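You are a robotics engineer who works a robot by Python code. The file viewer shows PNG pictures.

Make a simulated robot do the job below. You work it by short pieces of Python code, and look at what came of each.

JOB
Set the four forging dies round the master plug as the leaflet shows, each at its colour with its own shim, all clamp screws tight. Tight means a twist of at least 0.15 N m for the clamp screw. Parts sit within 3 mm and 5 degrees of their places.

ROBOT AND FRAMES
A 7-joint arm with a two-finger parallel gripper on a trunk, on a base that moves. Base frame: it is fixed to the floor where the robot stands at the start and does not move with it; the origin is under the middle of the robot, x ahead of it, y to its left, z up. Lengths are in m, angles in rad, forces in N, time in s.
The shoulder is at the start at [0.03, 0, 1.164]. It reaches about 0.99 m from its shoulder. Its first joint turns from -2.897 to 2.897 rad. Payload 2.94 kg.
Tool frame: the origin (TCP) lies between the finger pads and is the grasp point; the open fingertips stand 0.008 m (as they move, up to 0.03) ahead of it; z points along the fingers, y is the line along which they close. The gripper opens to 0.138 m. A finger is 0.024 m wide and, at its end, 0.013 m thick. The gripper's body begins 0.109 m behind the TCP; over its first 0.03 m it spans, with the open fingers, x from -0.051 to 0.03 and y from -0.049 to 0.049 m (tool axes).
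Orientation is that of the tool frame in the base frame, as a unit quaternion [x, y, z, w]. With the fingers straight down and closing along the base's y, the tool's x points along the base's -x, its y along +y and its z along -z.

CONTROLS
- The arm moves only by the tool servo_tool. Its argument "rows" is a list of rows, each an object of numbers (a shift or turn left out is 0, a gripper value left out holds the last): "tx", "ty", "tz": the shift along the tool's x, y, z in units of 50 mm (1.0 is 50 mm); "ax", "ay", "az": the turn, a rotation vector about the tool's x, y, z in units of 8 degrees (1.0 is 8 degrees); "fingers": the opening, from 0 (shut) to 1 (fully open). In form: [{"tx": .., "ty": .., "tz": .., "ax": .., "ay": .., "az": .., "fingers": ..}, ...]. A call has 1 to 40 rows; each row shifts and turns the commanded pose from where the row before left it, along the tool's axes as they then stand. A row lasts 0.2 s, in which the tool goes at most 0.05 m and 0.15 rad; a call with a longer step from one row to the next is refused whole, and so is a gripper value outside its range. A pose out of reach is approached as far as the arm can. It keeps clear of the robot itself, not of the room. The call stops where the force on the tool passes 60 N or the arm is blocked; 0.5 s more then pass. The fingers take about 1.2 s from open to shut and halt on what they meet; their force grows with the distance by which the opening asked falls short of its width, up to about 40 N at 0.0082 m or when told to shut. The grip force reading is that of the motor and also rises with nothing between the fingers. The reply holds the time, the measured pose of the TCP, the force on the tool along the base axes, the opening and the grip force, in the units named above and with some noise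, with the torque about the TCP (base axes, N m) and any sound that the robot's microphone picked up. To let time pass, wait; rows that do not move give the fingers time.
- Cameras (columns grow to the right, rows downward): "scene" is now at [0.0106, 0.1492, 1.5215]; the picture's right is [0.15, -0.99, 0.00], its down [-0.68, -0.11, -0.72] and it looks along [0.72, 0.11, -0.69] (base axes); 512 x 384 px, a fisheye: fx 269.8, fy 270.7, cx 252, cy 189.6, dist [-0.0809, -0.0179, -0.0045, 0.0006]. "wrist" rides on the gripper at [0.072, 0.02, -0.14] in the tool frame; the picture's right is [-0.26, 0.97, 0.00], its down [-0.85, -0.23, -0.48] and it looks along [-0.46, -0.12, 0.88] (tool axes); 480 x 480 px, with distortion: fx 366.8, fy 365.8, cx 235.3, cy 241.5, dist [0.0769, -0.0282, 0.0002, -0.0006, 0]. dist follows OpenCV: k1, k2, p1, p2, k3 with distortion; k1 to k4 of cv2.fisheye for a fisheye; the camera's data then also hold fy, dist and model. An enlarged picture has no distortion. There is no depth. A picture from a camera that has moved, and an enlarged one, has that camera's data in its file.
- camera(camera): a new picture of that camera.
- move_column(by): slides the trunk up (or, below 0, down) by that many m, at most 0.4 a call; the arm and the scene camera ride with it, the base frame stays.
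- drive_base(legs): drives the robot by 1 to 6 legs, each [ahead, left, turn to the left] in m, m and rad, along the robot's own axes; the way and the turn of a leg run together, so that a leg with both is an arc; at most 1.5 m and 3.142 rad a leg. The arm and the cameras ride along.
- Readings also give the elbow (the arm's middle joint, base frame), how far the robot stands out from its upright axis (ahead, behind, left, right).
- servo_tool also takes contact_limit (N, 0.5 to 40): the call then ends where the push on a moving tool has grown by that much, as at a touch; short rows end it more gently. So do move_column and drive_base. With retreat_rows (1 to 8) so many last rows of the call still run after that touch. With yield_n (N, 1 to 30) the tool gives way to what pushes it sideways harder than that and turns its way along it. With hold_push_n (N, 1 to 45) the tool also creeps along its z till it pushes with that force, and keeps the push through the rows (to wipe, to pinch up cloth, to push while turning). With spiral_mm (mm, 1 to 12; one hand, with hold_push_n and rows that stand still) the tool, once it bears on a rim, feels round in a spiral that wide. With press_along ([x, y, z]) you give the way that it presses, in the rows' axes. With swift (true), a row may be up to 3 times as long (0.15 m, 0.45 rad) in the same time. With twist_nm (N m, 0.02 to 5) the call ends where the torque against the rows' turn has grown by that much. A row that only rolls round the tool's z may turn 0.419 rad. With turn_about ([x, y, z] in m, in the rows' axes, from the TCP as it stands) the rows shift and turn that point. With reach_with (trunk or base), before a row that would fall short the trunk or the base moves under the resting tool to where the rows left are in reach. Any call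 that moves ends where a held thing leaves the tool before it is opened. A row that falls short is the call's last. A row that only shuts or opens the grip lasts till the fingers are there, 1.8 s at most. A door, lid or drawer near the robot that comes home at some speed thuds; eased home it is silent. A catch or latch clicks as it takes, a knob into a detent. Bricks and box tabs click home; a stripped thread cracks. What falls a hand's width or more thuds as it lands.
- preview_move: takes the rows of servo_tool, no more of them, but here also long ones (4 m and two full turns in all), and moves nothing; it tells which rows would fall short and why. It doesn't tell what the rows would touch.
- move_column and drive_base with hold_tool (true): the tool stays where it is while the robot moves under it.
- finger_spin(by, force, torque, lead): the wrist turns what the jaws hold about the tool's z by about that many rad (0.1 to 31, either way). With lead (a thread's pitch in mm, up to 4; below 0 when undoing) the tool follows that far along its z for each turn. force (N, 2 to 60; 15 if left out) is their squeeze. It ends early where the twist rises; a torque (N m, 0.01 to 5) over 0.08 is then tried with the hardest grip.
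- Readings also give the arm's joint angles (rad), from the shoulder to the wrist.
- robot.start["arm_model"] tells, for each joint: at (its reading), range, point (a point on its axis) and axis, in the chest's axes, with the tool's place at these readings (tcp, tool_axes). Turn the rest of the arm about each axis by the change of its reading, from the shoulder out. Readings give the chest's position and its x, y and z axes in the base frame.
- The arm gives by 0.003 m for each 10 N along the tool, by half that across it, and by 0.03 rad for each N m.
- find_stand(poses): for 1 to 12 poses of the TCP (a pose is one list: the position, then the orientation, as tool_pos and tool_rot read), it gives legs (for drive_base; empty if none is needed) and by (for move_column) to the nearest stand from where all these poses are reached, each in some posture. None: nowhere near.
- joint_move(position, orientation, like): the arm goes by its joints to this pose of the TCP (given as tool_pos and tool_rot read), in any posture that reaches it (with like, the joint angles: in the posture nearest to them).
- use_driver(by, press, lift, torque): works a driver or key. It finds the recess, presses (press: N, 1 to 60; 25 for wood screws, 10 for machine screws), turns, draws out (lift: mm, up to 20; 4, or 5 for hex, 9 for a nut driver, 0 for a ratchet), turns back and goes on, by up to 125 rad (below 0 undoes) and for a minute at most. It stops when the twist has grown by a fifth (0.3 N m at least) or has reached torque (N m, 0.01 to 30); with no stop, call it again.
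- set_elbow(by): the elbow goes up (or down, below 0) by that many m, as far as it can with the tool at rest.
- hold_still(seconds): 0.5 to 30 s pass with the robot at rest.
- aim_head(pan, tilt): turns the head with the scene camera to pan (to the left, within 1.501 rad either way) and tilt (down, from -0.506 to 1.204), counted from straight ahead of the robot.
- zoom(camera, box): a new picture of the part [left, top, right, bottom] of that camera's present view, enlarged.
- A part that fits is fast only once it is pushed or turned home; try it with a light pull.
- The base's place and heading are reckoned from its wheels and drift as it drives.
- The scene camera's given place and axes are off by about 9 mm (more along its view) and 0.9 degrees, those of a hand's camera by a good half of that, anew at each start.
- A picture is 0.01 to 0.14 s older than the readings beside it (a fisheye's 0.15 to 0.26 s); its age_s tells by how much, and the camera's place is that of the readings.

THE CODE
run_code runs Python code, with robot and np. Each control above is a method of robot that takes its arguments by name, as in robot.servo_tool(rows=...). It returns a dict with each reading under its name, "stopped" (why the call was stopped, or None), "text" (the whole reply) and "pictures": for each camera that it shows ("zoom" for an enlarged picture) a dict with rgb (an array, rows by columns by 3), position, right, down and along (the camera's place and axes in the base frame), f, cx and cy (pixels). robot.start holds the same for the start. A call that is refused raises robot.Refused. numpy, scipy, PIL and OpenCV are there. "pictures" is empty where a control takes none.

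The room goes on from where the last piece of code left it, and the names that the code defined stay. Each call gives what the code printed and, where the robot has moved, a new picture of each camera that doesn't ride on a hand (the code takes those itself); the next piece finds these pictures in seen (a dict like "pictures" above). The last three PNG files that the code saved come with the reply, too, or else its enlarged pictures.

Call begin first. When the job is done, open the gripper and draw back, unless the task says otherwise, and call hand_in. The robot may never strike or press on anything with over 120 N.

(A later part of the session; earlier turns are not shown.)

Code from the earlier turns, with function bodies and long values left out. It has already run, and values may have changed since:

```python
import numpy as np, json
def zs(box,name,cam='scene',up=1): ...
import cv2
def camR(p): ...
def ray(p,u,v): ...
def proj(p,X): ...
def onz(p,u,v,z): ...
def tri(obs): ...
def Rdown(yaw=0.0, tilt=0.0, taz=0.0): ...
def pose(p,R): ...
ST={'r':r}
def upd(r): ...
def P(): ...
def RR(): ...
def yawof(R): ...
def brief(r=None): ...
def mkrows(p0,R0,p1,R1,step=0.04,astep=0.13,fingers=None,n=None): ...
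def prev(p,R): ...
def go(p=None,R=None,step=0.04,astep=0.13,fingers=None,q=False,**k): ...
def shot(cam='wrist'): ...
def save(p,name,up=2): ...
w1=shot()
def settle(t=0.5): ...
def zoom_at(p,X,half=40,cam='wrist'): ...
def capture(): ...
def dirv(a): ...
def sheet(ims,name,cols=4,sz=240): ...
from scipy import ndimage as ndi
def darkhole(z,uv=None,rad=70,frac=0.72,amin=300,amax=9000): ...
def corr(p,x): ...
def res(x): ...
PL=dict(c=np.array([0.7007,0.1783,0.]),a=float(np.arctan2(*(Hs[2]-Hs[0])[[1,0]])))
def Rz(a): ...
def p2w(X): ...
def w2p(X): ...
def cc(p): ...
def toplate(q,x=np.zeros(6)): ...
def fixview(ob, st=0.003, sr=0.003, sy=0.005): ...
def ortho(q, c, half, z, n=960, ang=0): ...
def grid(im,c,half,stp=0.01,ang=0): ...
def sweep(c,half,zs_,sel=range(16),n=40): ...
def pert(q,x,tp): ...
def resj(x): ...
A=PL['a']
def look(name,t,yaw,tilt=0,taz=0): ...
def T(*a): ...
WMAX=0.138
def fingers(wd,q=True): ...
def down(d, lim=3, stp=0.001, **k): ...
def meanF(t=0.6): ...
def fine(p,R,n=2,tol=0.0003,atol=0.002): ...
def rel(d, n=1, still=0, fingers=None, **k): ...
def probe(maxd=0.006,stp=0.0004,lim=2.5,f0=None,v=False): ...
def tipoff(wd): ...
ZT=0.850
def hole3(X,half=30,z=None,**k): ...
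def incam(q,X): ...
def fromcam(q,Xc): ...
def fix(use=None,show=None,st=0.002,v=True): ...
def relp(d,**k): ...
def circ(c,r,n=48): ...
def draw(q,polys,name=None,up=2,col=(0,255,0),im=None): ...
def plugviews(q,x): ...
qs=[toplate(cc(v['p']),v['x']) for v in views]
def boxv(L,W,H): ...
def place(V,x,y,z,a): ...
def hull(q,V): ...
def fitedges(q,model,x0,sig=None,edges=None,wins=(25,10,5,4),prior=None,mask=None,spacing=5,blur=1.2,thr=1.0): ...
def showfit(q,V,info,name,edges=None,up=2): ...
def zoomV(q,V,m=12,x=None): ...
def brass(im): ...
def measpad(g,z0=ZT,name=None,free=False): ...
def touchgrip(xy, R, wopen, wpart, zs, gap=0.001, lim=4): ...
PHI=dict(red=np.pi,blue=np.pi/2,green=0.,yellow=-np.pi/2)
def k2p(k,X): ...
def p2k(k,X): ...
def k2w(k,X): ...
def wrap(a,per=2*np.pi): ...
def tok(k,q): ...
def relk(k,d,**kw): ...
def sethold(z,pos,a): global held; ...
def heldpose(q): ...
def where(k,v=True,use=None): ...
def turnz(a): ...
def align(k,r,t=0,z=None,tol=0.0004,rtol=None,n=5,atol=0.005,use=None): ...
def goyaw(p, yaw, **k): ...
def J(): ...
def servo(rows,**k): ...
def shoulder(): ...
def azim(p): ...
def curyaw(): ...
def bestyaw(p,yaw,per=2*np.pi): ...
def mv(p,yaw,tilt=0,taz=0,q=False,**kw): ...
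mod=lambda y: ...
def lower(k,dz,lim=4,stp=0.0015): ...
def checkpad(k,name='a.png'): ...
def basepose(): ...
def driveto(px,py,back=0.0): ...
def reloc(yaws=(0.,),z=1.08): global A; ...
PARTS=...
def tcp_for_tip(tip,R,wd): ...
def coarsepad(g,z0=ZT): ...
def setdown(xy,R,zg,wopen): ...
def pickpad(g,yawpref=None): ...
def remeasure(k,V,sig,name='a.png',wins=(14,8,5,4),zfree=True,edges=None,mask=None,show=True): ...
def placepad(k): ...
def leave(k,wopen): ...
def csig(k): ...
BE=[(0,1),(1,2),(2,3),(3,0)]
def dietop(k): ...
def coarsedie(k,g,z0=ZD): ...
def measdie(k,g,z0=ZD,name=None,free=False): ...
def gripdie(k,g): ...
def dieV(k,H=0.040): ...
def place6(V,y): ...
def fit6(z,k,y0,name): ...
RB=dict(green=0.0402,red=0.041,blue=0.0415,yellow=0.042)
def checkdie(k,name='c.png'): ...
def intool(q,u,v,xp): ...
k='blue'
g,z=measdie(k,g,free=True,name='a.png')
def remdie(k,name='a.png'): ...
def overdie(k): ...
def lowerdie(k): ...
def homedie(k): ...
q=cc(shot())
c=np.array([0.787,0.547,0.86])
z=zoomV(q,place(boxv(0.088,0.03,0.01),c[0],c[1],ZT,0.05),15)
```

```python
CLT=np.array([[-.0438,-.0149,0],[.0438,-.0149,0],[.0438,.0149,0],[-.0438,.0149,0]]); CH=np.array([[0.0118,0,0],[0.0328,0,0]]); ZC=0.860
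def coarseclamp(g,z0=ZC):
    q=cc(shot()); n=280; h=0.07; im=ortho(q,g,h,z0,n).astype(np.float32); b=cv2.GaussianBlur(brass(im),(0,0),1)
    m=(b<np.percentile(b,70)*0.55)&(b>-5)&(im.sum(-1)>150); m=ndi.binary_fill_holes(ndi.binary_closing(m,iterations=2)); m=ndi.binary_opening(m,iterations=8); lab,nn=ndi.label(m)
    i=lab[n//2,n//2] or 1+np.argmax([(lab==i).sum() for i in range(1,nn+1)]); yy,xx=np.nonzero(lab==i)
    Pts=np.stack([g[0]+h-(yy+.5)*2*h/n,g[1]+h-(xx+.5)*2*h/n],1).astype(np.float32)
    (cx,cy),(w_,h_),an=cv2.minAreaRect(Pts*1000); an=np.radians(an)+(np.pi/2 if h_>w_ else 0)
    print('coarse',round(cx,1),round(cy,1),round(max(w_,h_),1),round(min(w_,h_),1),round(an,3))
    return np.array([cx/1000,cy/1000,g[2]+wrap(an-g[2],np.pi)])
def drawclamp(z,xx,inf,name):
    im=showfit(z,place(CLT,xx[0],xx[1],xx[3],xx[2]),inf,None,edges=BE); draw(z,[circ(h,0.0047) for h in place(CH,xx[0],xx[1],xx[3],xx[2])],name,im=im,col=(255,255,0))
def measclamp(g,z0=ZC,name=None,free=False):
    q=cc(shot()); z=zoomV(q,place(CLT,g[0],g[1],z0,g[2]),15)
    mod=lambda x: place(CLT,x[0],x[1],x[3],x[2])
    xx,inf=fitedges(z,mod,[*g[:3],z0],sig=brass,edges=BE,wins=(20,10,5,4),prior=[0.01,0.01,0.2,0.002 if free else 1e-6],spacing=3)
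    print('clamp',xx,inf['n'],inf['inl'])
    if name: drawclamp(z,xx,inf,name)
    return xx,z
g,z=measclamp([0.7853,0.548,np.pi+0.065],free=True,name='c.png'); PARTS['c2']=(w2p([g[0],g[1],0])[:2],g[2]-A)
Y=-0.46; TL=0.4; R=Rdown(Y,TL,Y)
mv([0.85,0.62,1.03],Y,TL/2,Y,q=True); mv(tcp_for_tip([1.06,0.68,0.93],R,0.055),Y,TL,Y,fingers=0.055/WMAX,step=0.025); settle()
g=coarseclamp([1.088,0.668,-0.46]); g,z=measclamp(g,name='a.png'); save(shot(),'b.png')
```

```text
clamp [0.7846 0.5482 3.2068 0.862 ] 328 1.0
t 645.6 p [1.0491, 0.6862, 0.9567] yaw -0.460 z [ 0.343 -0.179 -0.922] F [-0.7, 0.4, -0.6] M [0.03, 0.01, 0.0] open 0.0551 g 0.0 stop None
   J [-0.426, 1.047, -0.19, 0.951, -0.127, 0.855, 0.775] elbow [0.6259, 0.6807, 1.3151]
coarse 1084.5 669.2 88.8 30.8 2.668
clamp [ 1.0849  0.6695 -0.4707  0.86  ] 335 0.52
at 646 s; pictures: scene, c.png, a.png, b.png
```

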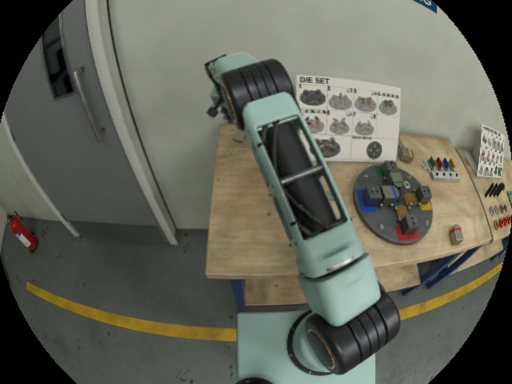

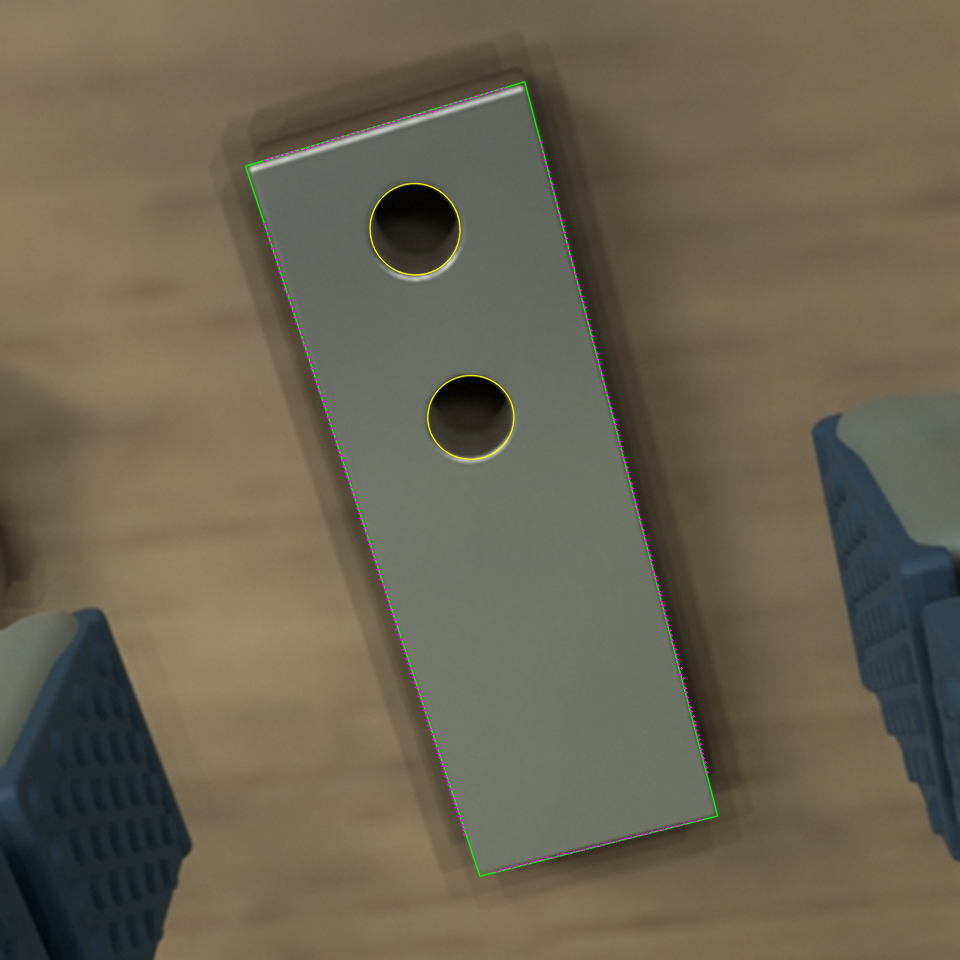

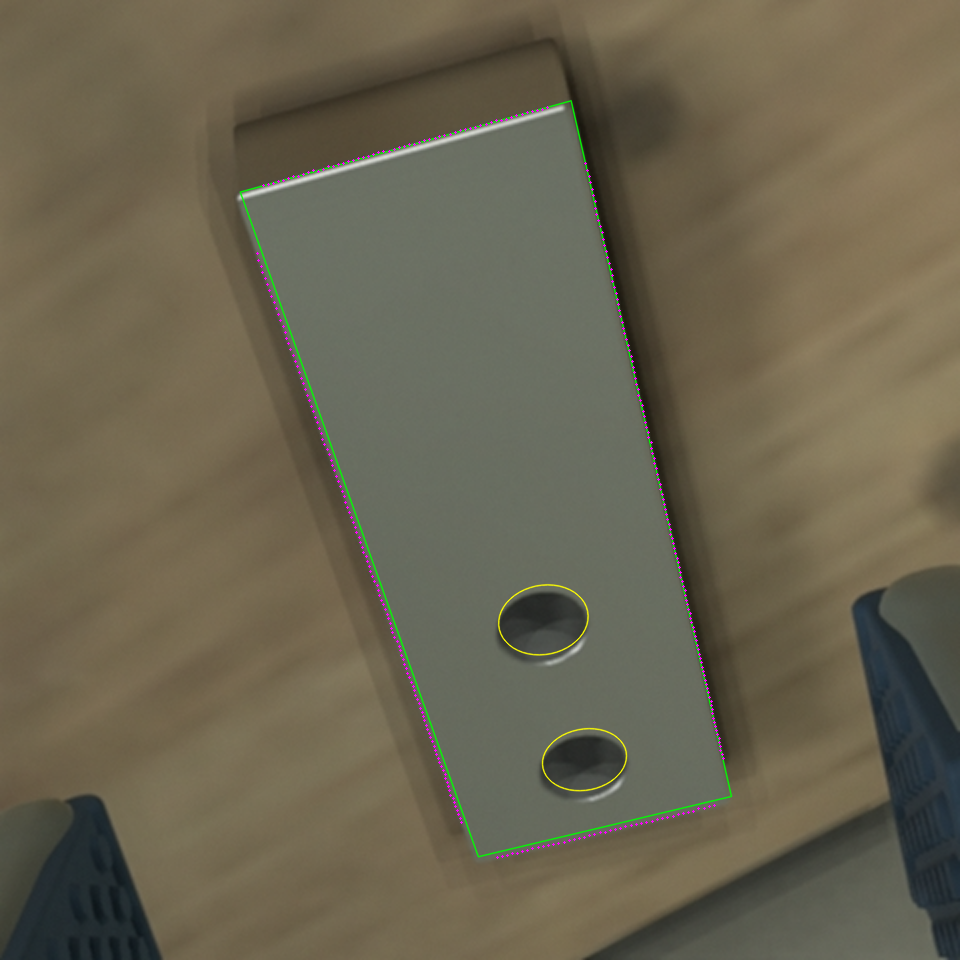

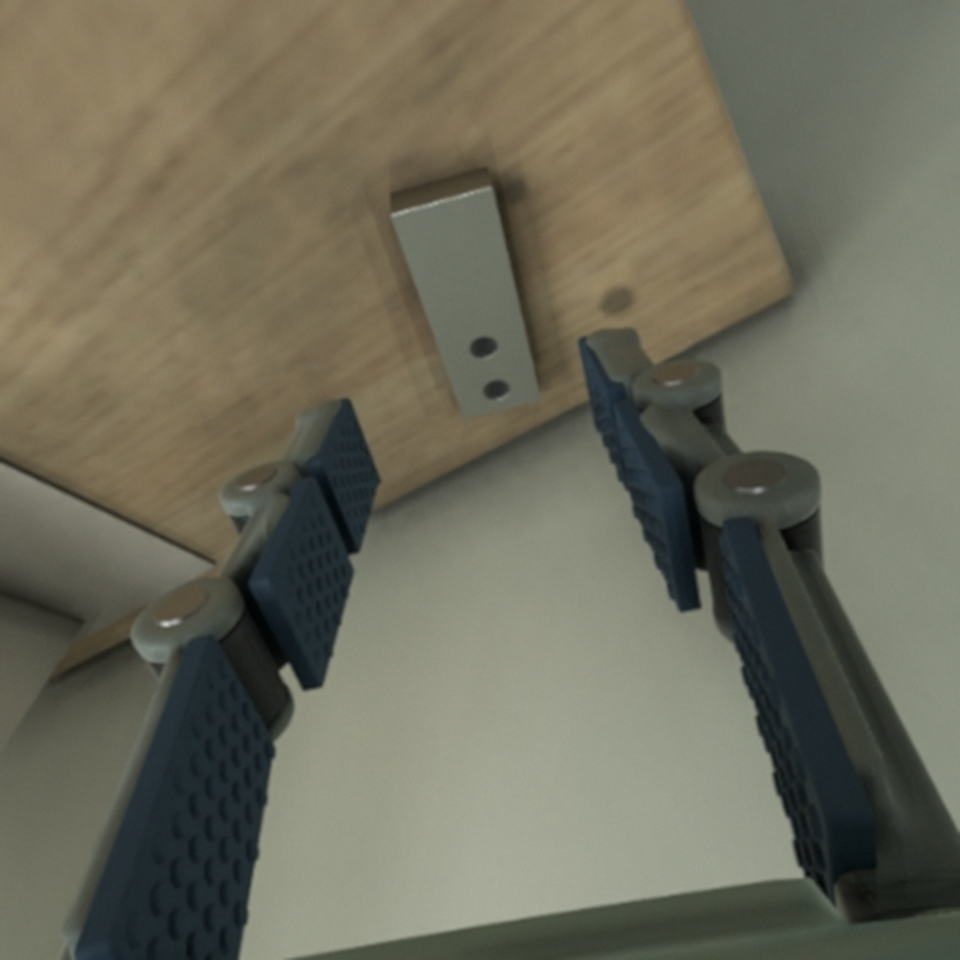

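```python
ZC=0.862
def farclamp(g,TL,dest,destyaw):
    g,z=measclamp(g,z0=ZC,free=True); Y=g[2]; R=Rdown(Y,TL,Y); e=0.012*np.sin(TL)
    tip=np.array([g[0],g[1],ZT+e])+0.003*dirv(Y); t=tcp_for_tip(tip,R,0.046)
    r=go(t+[0,0,0.022],R,fingers=0.046/WMAX,step=0.015,contact_limit=5); settle()
    if r['stopped']: raise RuntimeError('touched')
    g,z=measclamp(g,z0=ZC,free=True); tip=np.array([g[0],g[1],ZT+e])+0.003*dirv(Y); t=tcp_for_tip(tip,R,0.046)
    if not touchgrip(t[:2],R,0.046,0.030,ZT+e-0.03*(1-np.cos(TL)),gap=0.001): raise RuntimeError('no grip')
    fingers(0.033); fingers(0.0); settle(); brief(); zg=P()[2]; off=Rz(-Y)[:2,:2]@(g[:2]-P()[:2])
    if abs(ST['r']['opening']-0.030)>0.002: raise RuntimeError('bad grip')
    go(P()+[0,0,0.015],R,step=0.005,q=True); go(P()+[0,0,0.07],R,step=0.025); save(shot(),'a.png')
    return zg,off
zg,off=farclamp(g,0.4,None,None)
go(P()+[-0.15,0,0],RR(),q=True)
Y=A; xy=p2w([-0.06,0.47,0])[:2]; mv([xy[0],xy[1],0.97],Y,0.4,Y)
setdown(xy,Rdown(Y,0.4,Y),zg,0.05); settle()
g=np.array([*(xy+Rz(Y)[:2,:2]@off),Y]); g=coarseclamp(g); g,z=measclamp(g,z0=ZC,free=True,name='b.png'); PARTS['c1']=(w2p([g[0],g[1],0])[:2],g[2]-A)
```

```text
clamp [ 1.0832  0.6704 -0.4706  0.8631] 340 1.0
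t 648.9 p [1.0759, 0.6744, 0.9051] yaw -0.469 z [ 0.35  -0.172 -0.921] F [-0.2, -1.0, 0.7] M [0.0, 0.01, 0.0] open 0.0463 g 0.1 stop None
clamp [ 1.084   0.6708 -0.4674  0.8632] 349 0.98
t 654.5 p [1.0763, 0.673, 0.882] yaw -0.469 z [ 0.35  -0.172 -0.921] F [0.0, -0.2, 0.3] M [-0.01, 0.01, 0.03] open 0.0463 g 0.0 stop stopped in row 10: the force on the tool changed by as much as was asked; the commanded pose now lies on the row's line, as far along as the tool got
touch at -0.00038818326112366464
t 656.7 p [1.0774, 0.674, 0.8829] yaw -0.469 z [ 0.35  -0.172 -0.921] F [-1.0, -0.2, 0.9] M [-0.04, -0.1, -0.01] open 0.0298 g 39.9 stop None
t 659.0 p [1.0789, 0.6752, 0.9682] yaw -0.477 z [ 0.339 -0.174 -0.924] F [-0.9, 0.5, -2.4] M [0.01, 0.0, -0.01] open 0.0298 g 40.0 stop None
t 662.6 p [0.691, 0.6526, 0.9721] yaw -0.103 z [ 0.39  -0.044 -0.92 ] F [0.0, -1.0, -2.4] M [0.01, -0.01, -0.02] open 0.0298 g 40.1 stop None
   J [-0.901, 0.182, -0.525, 2.499, -0.522, 0.129, 0.902] elbow [0.3929, 0.6362, 1.5122]
t 668.5 p [0.6911, 0.6527, 0.882] yaw -0.112 z [ 0.388 -0.041 -0.921] F [0.2, 0.3, -1.9] M [-0.02, 0.01, 0.0] open 0.0298 g 39.4 stop stopped in row 9: the force on the tool changed by as much as was asked; the commanded pose now lies on the row's line, as far along as the tool got
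coarse 699.9 653.4 88.2 30.6 3.031
clamp [ 0.6995  0.6536 -0.1102  0.8614] 332 1.0
at 672 s; pictures: scene, a.png, b.png
```

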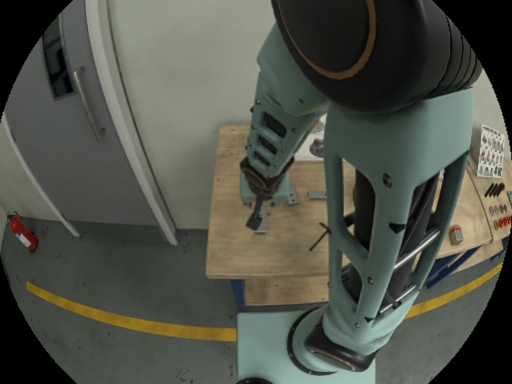

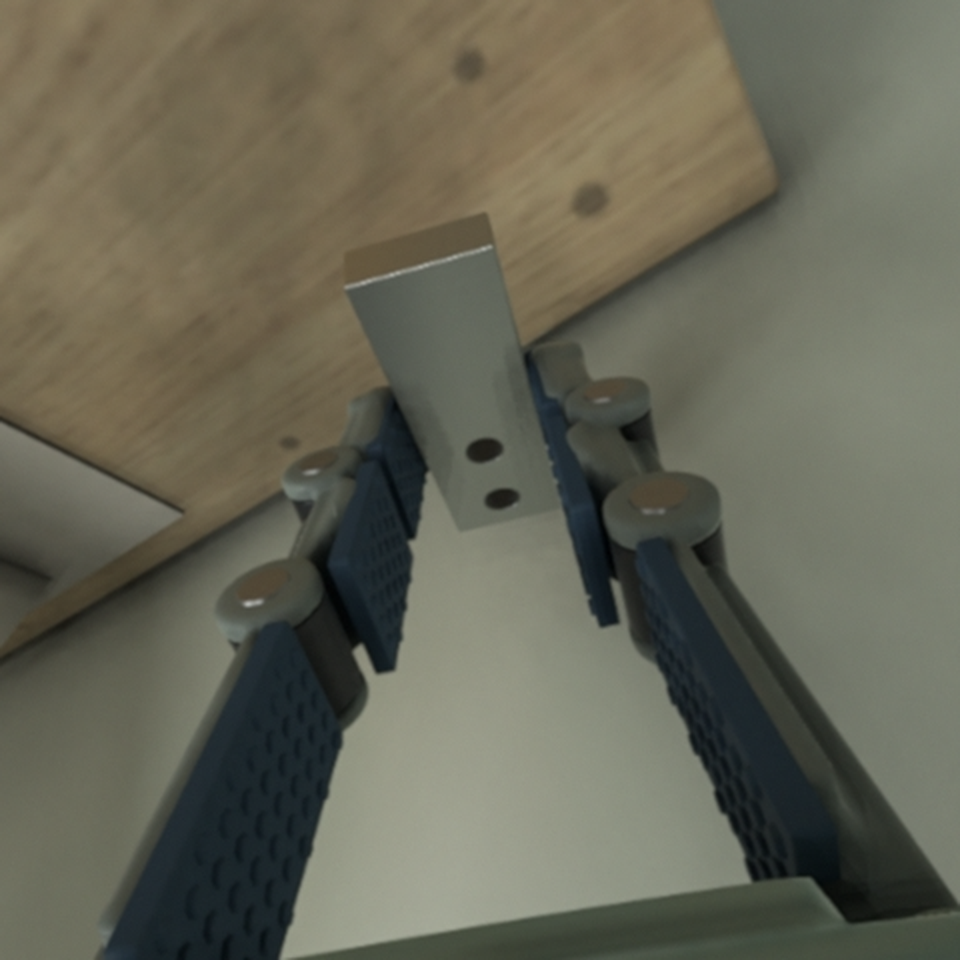

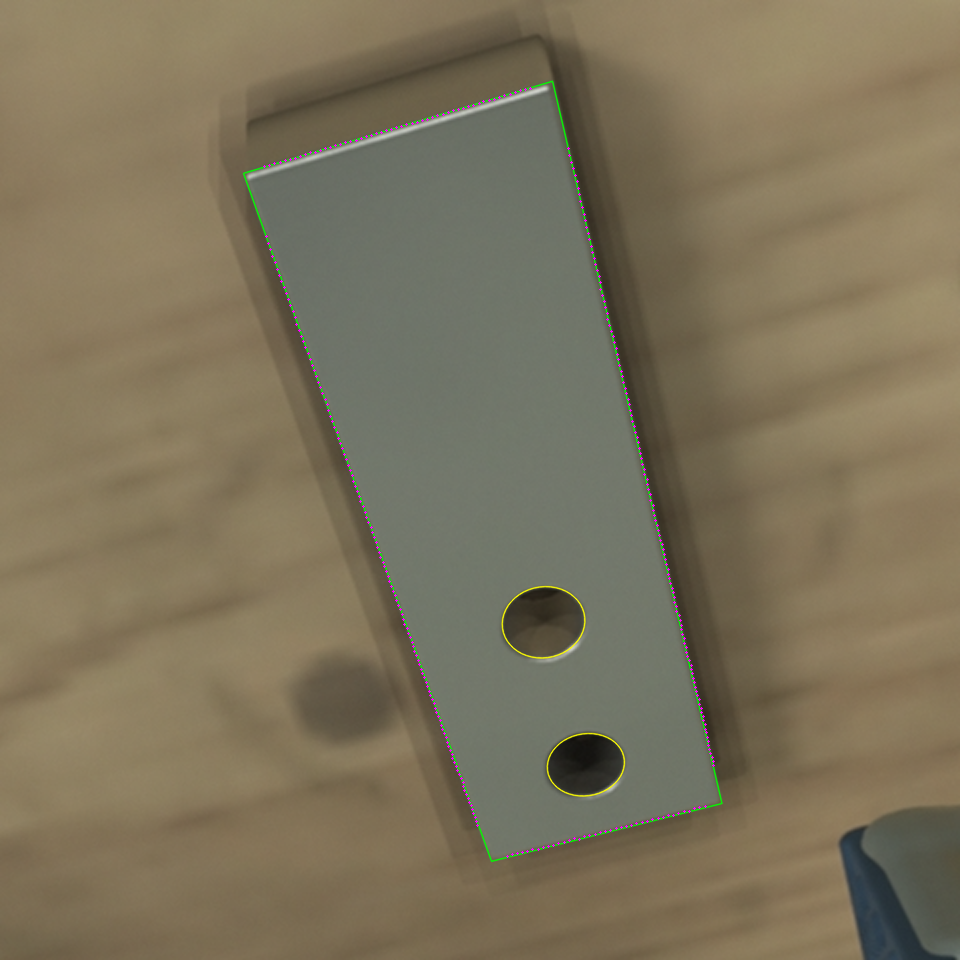

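```python
mv([0.76,0.63,1.00],A,0.15,A); mv([0.78,0.60,1.09],A); 
r=upd(robot.set_elbow(by=0.05)); print(J(),ST['r']['elbow'])
driveto(-0.458,-0.26,back=0.05)
mv(p2w([-0.04,-0.12,1.09]),A+0.3)
reloc((0.3,1.5)); save(shot(),'a.png',1)
```

```text
t 673.1 p [0.7604, 0.6292, 1.0007] yaw -0.104 z [ 0.141 -0.013 -0.99 ] F [0.9, -0.1, -0.3] M [0.02, -0.02, -0.01] open 0.0496 g 0.0 stop None
   J [-0.281, 0.314, -0.056, 2.058, -0.023, 0.63, 0.244] elbow [0.4545, 0.6021, 1.4953]
t 674.3 p [0.7791, 0.6022, 1.0934] yaw -0.100 z [ 0.004 -0.    -1.   ] F [-0.8, 0.3, -0.1] M [-0.02, 0.06, -0.01] open 0.0496 g 0.0 stop None
   J [-0.199, 0.304, -0.059, 1.756, 0.019, 1.079, 0.129] elbow [0.4529, 0.5936, 1.4983]
[-0.199, 0.304, -0.059, 1.756, 0.019, 1.079, 0.129] [0.4529, 0.5936, 1.4983]
t 682.1 p [0.7065, -0.0323, 1.0925] yaw -0.106 z [ 0.004 -0.    -1.   ] F [0.6, 0.0, -0.1] M [-0.01, 0.02, 0.0] open 0.0496 g 0.0 stop None
base in plate frame [-0.4638 -0.2752  0.    ] -0.0009491546195809081
t 683.6 p [0.6445, 0.0667, 1.0896] yaw 0.196 z [-0.002 -0.004 -1.   ] F [-0.5, -0.2, -1.2] M [0.04, -0.01, -0.02] open 0.0496 g 0.1 stop None
   J [-0.34, 0.197, 0.063, 1.913, -0.019, 1.035, 0.105] elbow [0.3407, -0.0228, 1.5131]
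fix [0, 1, 2, 3] [ 2.2 -2.4  0.4  0.5 -0.9  0.8] res 0.02
fix [0, 1, 2, 3] [-1.9 -0.3 -0.5  1.5 -1.7  0.1] res 0.03
[[ 0.6987  0.182  -0.1049 -0.0005]
 [ 0.7001  0.1817 -0.105   0.0003]]
at 688 s; pictures: scene, a.png
```

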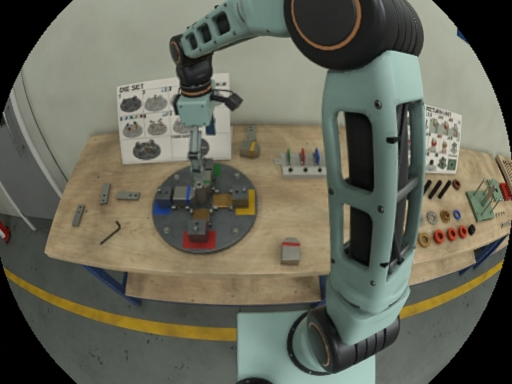

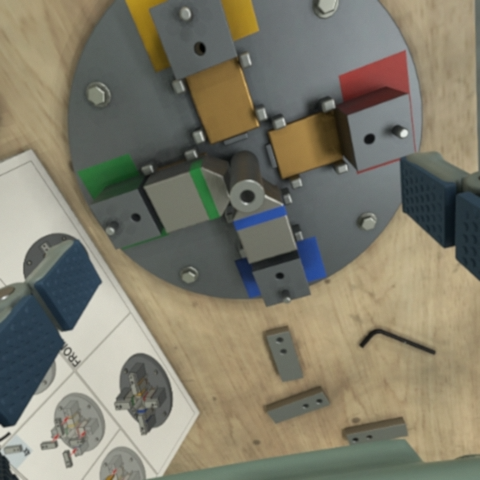

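```python
print('leaflet right corner',w2p(onz(qs[0] if False else cc(w1),489/2,607/2,ZT)))
k='yellow'; g=np.array([0.912,0.003,1.24])
mv([0.80,-0.04,1.07],1.24,q=True); mv([0.905,-0.01,1.04],1.24,fingers=0.075/WMAX); mv([0.91,-0.005,0.98],1.24,step=0.02,contact_limit=5); settle()
q=cc(shot()); save(q,'b.png'); g=coarsedie(k,g); g,z=measdie(k,g,free=True,name='a.png'); print(w2p([g[0],g[1],0]))
```

```text
leaflet right corner [ 0.1982 -0.0803  0.85  ]
t 690.6 p [0.905, -0.0084, 1.0421] yaw 1.243 z [-0.003 -0.007 -1.   ] F [0.5, -0.1, 0.4] M [-0.02, -0.04, 0.0] open 0.0753 g 0.1 stop None
   J [-0.101, 0.976, 0.197, 0.78, -0.173, 1.403, -1.11] elbow [0.5576, -0.0472, 1.3392]
t 693.4 p [0.9106, -0.005, 0.9772] yaw 1.235 z [ 0.004 -0.002 -1.   ] F [-0.3, -0.1, -0.3] M [0.01, 0.01, 0.02] open 0.0753 g 0.0 stop None
   J [-0.101, 1.033, 0.194, 0.846, -0.176, 1.271, -1.093] elbow [0.5677, -0.0488, 1.3193]
coarse 902.5 6.6 47.3 8.9 1.235
die [0.9024 0.0074 1.2339 0.8884 1.0117] 244 1.0
[ 0.2201 -0.1522  0.    ]
at 694 s; pictures: scene, b.png, a.png
```

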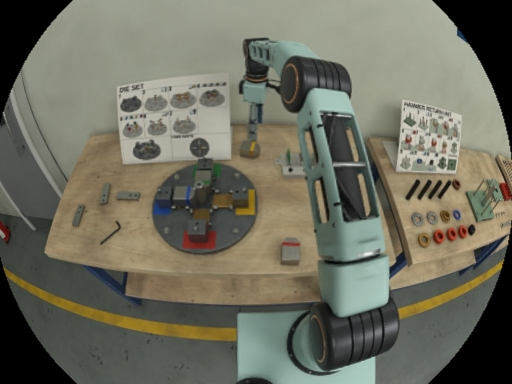

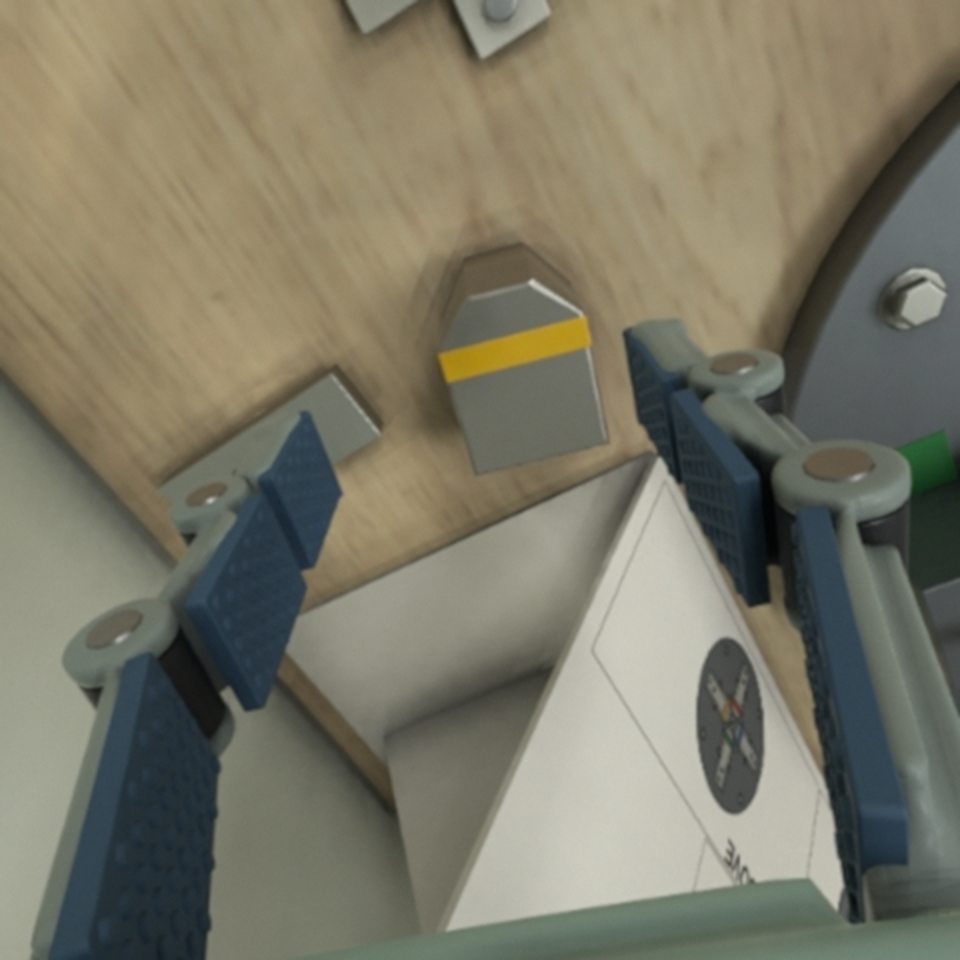

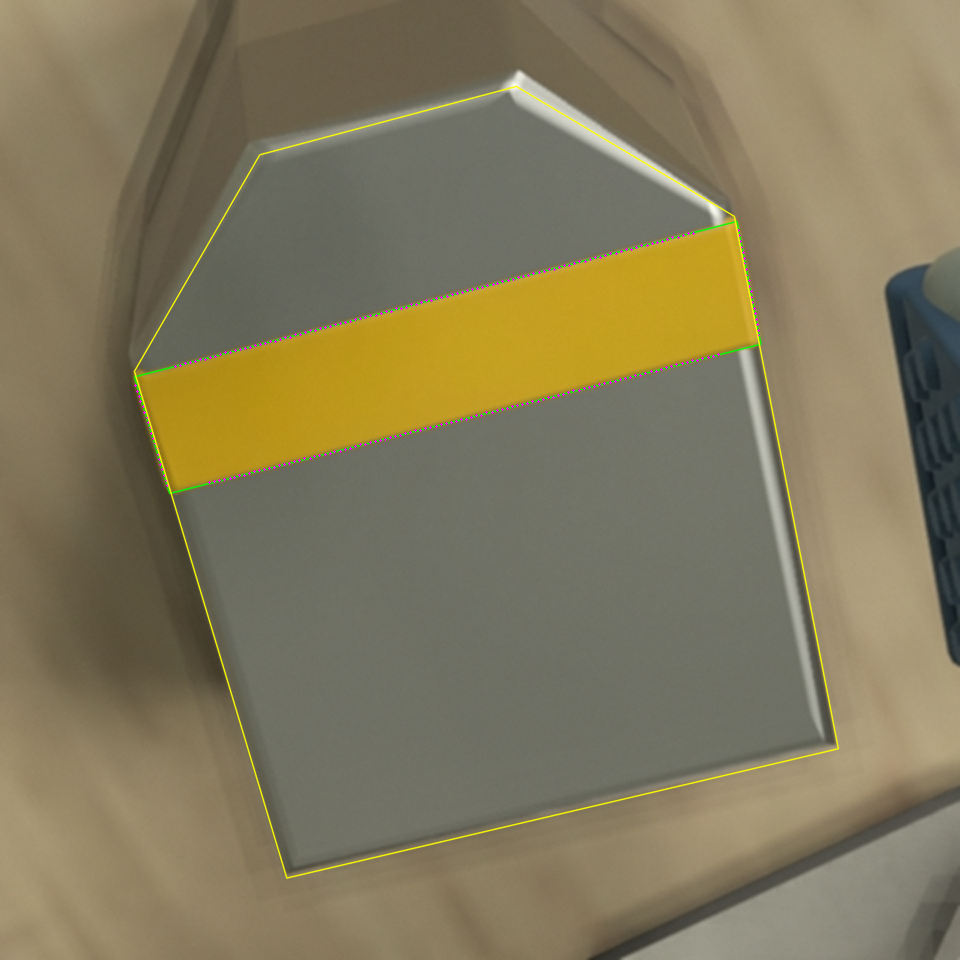

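```python
Y=g[2]; t=g[:2]+0.011*dirv(g[2])[:2]
r=go([t[0],t[1],0.93],Rdown(Y),fingers=0.066/WMAX,step=0.012,contact_limit=5); assert not r['stopped']
settle(); g,z=measdie(k,g); t=g[:2]+0.011*dirv(g[2])[:2]; Y=g[2]
r=go([t[0],t[1],0.8985],Rdown(Y),step=0.005,contact_limit=5); assert not r['stopped']
f0=meanF(); fingers(0.051); fingers(0.0); settle(); brief(); zg=P()[2]; off=g[:2]-P()[:2]
assert abs(ST['r']['opening']-0.048)<0.002
go(P()+[0,0,0.012],Rdown(Y),step=0.003,q=True); print(meanF()-f0); go(P()+[-0.01,-0.02,0.08],Rdown(Y),step=0.02)
xy=np.array([0.68,-0.11]); setdown(xy,Rdown(Y),zg,0.07)
g=np.array([*(xy+off),g[2]]); t=xy
mv([t[0],t[1],1.01],Y,q=True); mv([t[0],t[1],1.01],g[2]+np.pi,fingers=0.08/WMAX); mv([t[0],t[1],0.96],g[2]+np.pi,step=0.02); settle()
g=coarsedie(k,g); g,z=measdie(k,g,free=True,name='a.png')
```

```text
t 696.6 p [0.9063, 0.0169, 0.9296] yaw 1.237 z [ 0.005  0.006 -1.   ] F [0.6, -0.9, -0.8] M [-0.01, -0.03, -0.01] open 0.0662 g 0.4 stop None
die [0.9027 0.0081 1.2328 0.8895 1.0088] 257 1.0
t 699.0 p [0.9058, 0.0174, 0.8975] yaw 1.237 z [-0.004 -0.001 -1.   ] F [-0.4, 0.0, 0.3] M [0.01, -0.01, 0.01] open 0.0662 g 0.2 stop None
t 701.9 p [0.9066, 0.0176, 0.8979] yaw 1.227 z [-0.002 -0.001 -1.   ] F [0.7, 0.8, -1.3] M [-0.13, 0.0, 0.05] open 0.048 g 39.5 stop None
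[-0.87 -0.06 -8.74]
t 705.4 p [0.8982, 0.0004, 0.9898] yaw 1.237 z [-0.003 -0.002 -1.   ] F [0.1, -0.2, -8.1] M [0.01, 0.0, -0.03] open 0.048 g 39.1 stop None
t 712.1 p [0.6802, -0.1098, 0.8977] yaw 1.230 z [ 0.002  0.001 -1.   ] F [0.0, 0.3, -9.0] M [-0.03, -0.04, 0.02] open 0.048 g 39.4 stop stopped in row 8: the force on the tool changed by as much as was asked; the commanded pose now lies on the row's line, as far along as the tool got
t 721.1 p [0.6807, -0.1107, 1.0078] yaw -1.899 z [ 0.002  0.001 -1.   ] F [-0.6, 0.4, -0.2] M [0.0, 0.05, -0.02] open 0.0805 g 0.1 stop None
   J [-0.298, 0.389, -0.386, 1.937, 0.194, 0.85, 1.602] elbow [0.407, -0.0349, 1.4857]
t 722.2 p [0.6803, -0.1096, 0.9607] yaw -1.909 z [ 0.     0.003 -1.   ] F [-0.1, 0.4, 0.1] M [0.01, -0.03, 0.0] open 0.0805 g 0.0 stop None
   J [-0.272, 0.476, -0.358, 1.976, 0.246, 0.731, 1.567] elbow [0.4347, -0.0336, 1.4708]
coarse 675.6 -120.6 47.1 8.9 1.235
die [ 0.675  -0.1212  1.2294  0.888   1.0008] 226 1.0
at 723 s; pictures: scene, a.png
```

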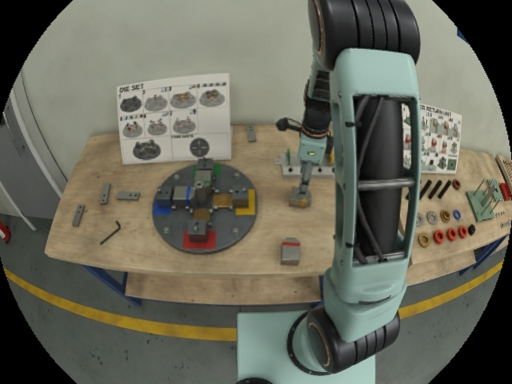

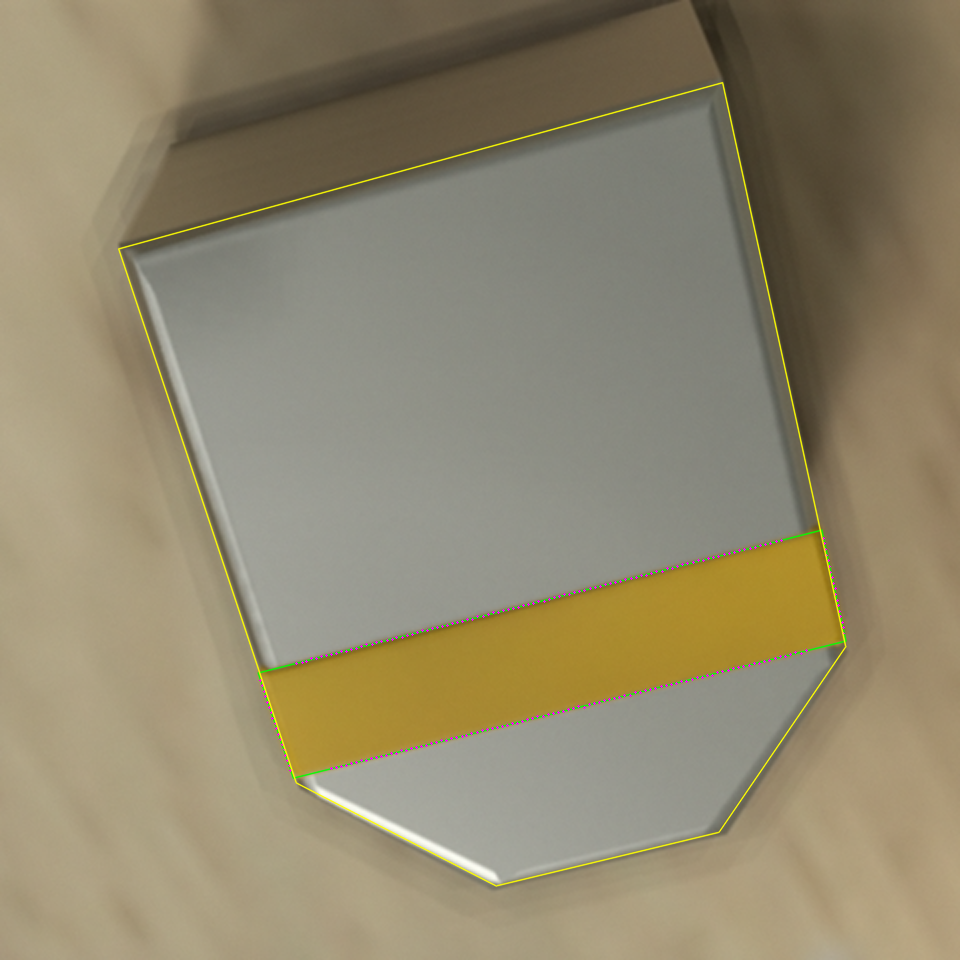

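```python
gripdie(k,g); mv([0.68,-0.06,1.05],0.0,step=0.03,astep=0.1); overdie(k)
```

```text
die [ 0.6751 -0.1221  1.2293  0.8895  0.993 ] 237 0.95
t 726.0 p [0.6805, -0.1114, 0.8986] yaw -1.912 z [-0.002  0.003 -1.   ] F [-0.3, 0.1, -0.2] M [-0.02, 0.01, 0.0] open 0.0663 g 0.1 stop None
t 729.6 p [0.6803, -0.1115, 0.8997] yaw -1.912 z [-0.001  0.004 -1.   ] F [2.2, -0.3, 0.4] M [-0.11, 0.0, 0.07] open 0.0478 g 39.5 stop None
die [ 0.6748 -0.122   1.2306  0.888   0.9985] 244 1.0
tool-band [ 0.0117 -0.0017  0.0117]
weight [-0.51  0.09 -9.01]
t 733.3 p [0.6794, -0.1103, 1.0516] yaw -1.912 z [-0.001 -0.006 -1.   ] F [-1.0, 0.3, -8.7] M [-0.02, 0.01, -0.03] open 0.0475 g 39.1 stop None
t 737.5 p [0.6787, -0.0584, 1.0485] yaw -0.000 z [ 0.002  0.    -1.   ] F [-0.2, -0.6, -7.6] M [-0.04, 0.01, 0.02] open 0.0475 g 38.8 stop None
   J [-0.15, 0.288, -0.066, 1.918, 0.023, 0.934, -0.037] elbow [0.3739, -0.0487, 1.4986]
t 741.7 p [0.6925, 0.1276, 1.0501] yaw 1.469 z [-0.001  0.004 -1.   ] F [-0.4, 0.2, -10.0] M [0.03, 0.02, 0.0] open 0.0475 g 39.2 stop None
   J [-0.26, 0.414, 0.286, 1.74, -0.133, 1.004, -0.984] elbow [0.4125, -0.0161, 1.4813]
t 742.7 p [0.6961, 0.1273, 1.014] yaw 1.466 z [-0.001  0.004 -1.   ] F [-0.3, -1.0, -8.7] M [-0.02, -0.01, 0.0] open 0.0475 g 38.4 stop None
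   J [-0.267, 0.471, 0.276, 1.77, -0.154, 0.92, -0.97] elbow [0.4303, -0.0139, 1.4737]
holes [0, 1, 2, 3] [ 0.  -1.2 -0.2] held r,t,z [  40.3    2.1 1002.7] ang 0.0004 lean [ 5. -0.]
6dof [  41.3    1.9 1004.3] [0.0001 0.0041 0.0229] 449 0.79
at 743 s; pictures: scene, a.png, b.png
```

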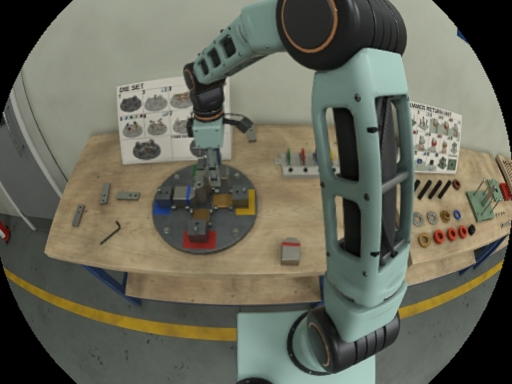

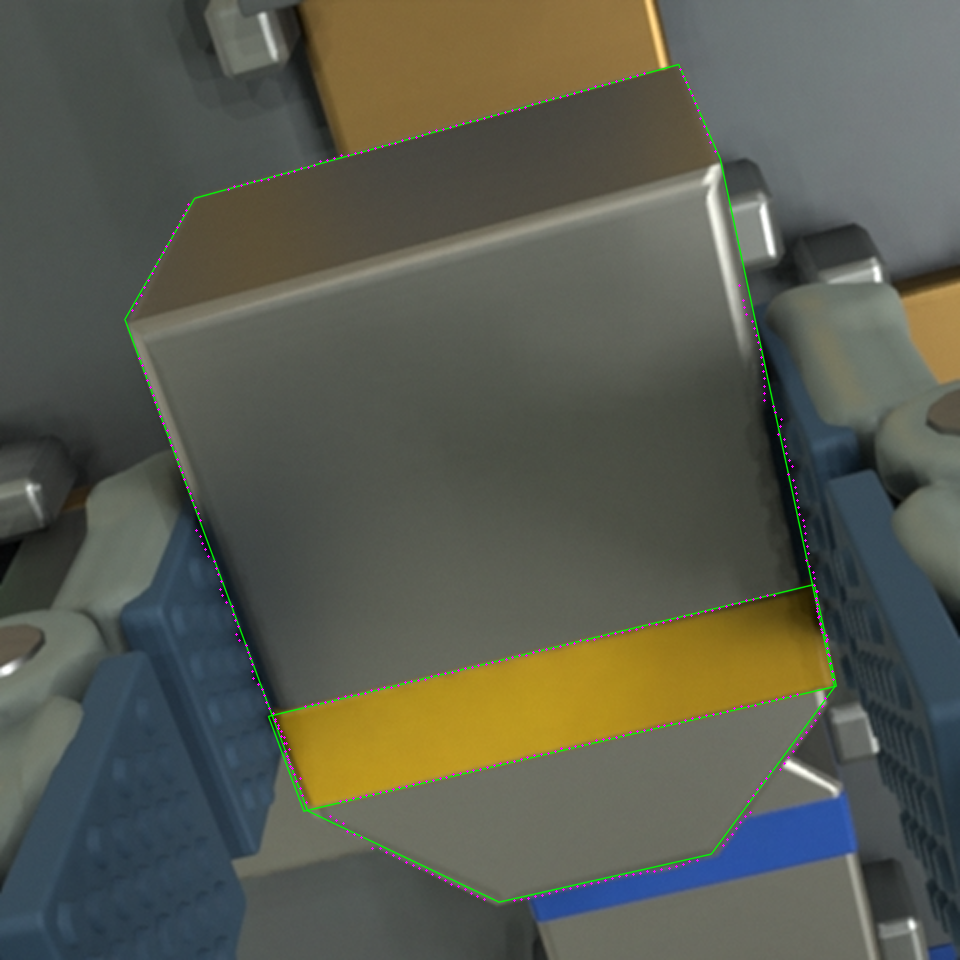

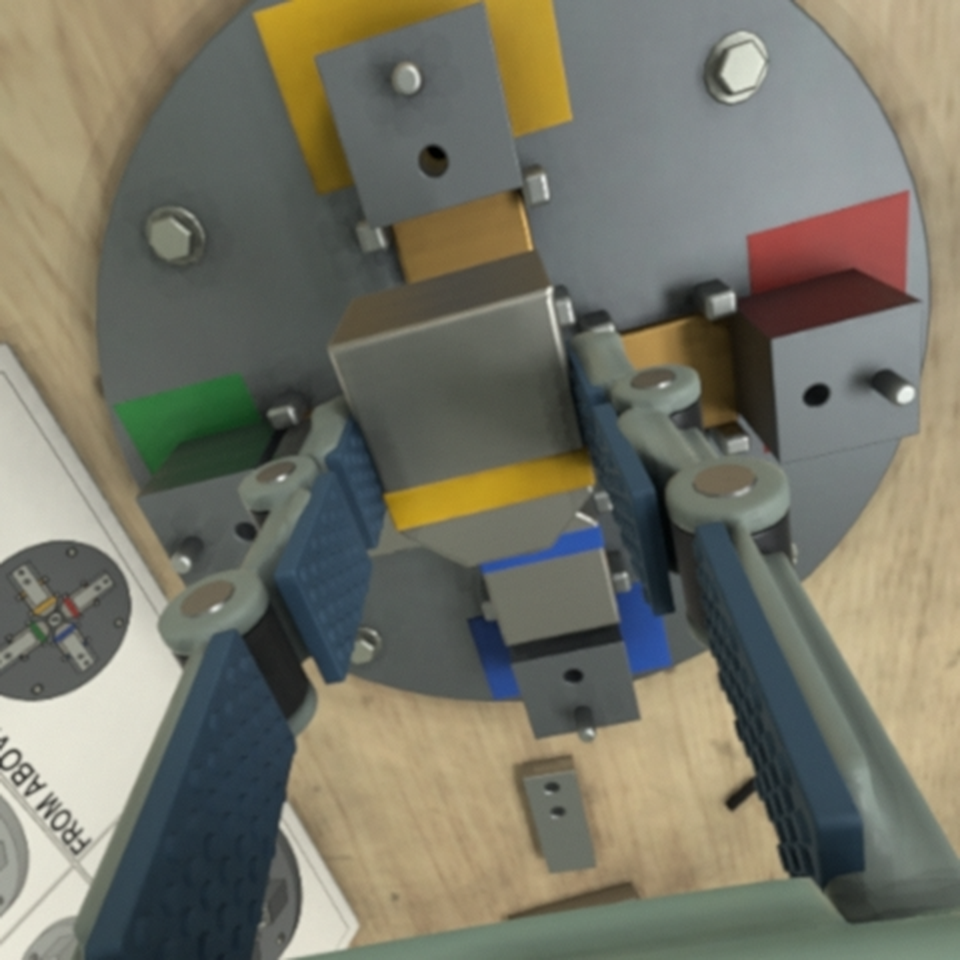

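```python
RB['yellow']=0.041
if lowerdie(k): homedie(k); leave(k,0.064); z=checkdie(k)
```

```text
holes [0, 1, 2, 3] [-0.  -1.2 -0.2] held r,t,z [  41.3    1.9 1004.3] ang 0.0000 lean [-0.  0.]
holes [0, 1, 2, 3] [-1.1 -1.4 -0.9] held r,t,z [  42.     0.3 1004.3] ang -0.0002 lean [-0. -0.]
holes [0, 1, 2, 3] [-0.2 -0.1  0.4] held r,t,z [  40.8   -0.3 1005.2] ang -0.0002 lean [-0. -1.]
holes [0, 1, 3] [ 0.   0.7 -0.7] held r,t,z [ 40.9   0.2 964.5] ang -0.0001 lean [-0. -0.]
holes [0, 1, 3] [-0.3 -0.8  0.2] held r,t,z [ 40.7   0.3 938.1] ang -0.0004 lean [-1. -1.]
  touch; F [0.2, -1.0, -7.8] M [-0.04, -0.01, -0.01]
holes [1, 2, 3] [-0.3 -0.6  0.5] held r,t,z [ 40.3  -0.3 918.7] ang -0.0001 lean [-0. -1.]
[ 1.   -0.35  0.36]
0 [ 40.3  -0.3 918.7] radial force 0.2 [ 0.1 -0.2  0.5]
1 [ 39.5  -0.3 918.8] radial force 0.2 [-0.4 -0.2  1.6]
2 [ 39.3  -0.1 918.7] radial force 0.0 [-0.7  0.   0.4]
3 [ 38.1   0.3 918.5] radial force -0.8 [-1.2  0.9  0.4]
4 [ 38.1   0.3 918.5] radial force -0.5 [-1.3  0.7  0.3]
5 [ 38.1   0.3 918.5] radial force -0.1 [-1.2  0.3 -0. ]
6 [ 37.6  -0.3 918.7] radial force 1.0 [-1.2 -0.9  0. ]
7 [ 37.5  -0.3 918.7] radial force 2.0 [-1.2 -1.8  0.4]
8 [ 37.4  -0.1 918.7] radial force 2.6 [-1.4 -2.5  0.6]
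9 [ 37.3  -0.1 918.7] radial force 2.9 [-1.6 -2.7  0.6]
10 [ 37.1   0.1 918.8] radial force 4.4 [-1.6 -4.2  0.8]
holes [1, 2, 3] [-0.9 -0.2  0.9] held r,t,z [ 36.7   0.1 918.6] ang -0.0030 lean [-8. -1.]
[ 0.16 -4.82 -3.92]
fix [0, 1, 2, 3] [ 0.3 -1.1  0.5  1.  -1.4 -0.8] res 0.02
yellow band r,t [36.9  0.1] ang -0.0015 0.98
at 783 s; pictures: scene, b.png, c.png
```

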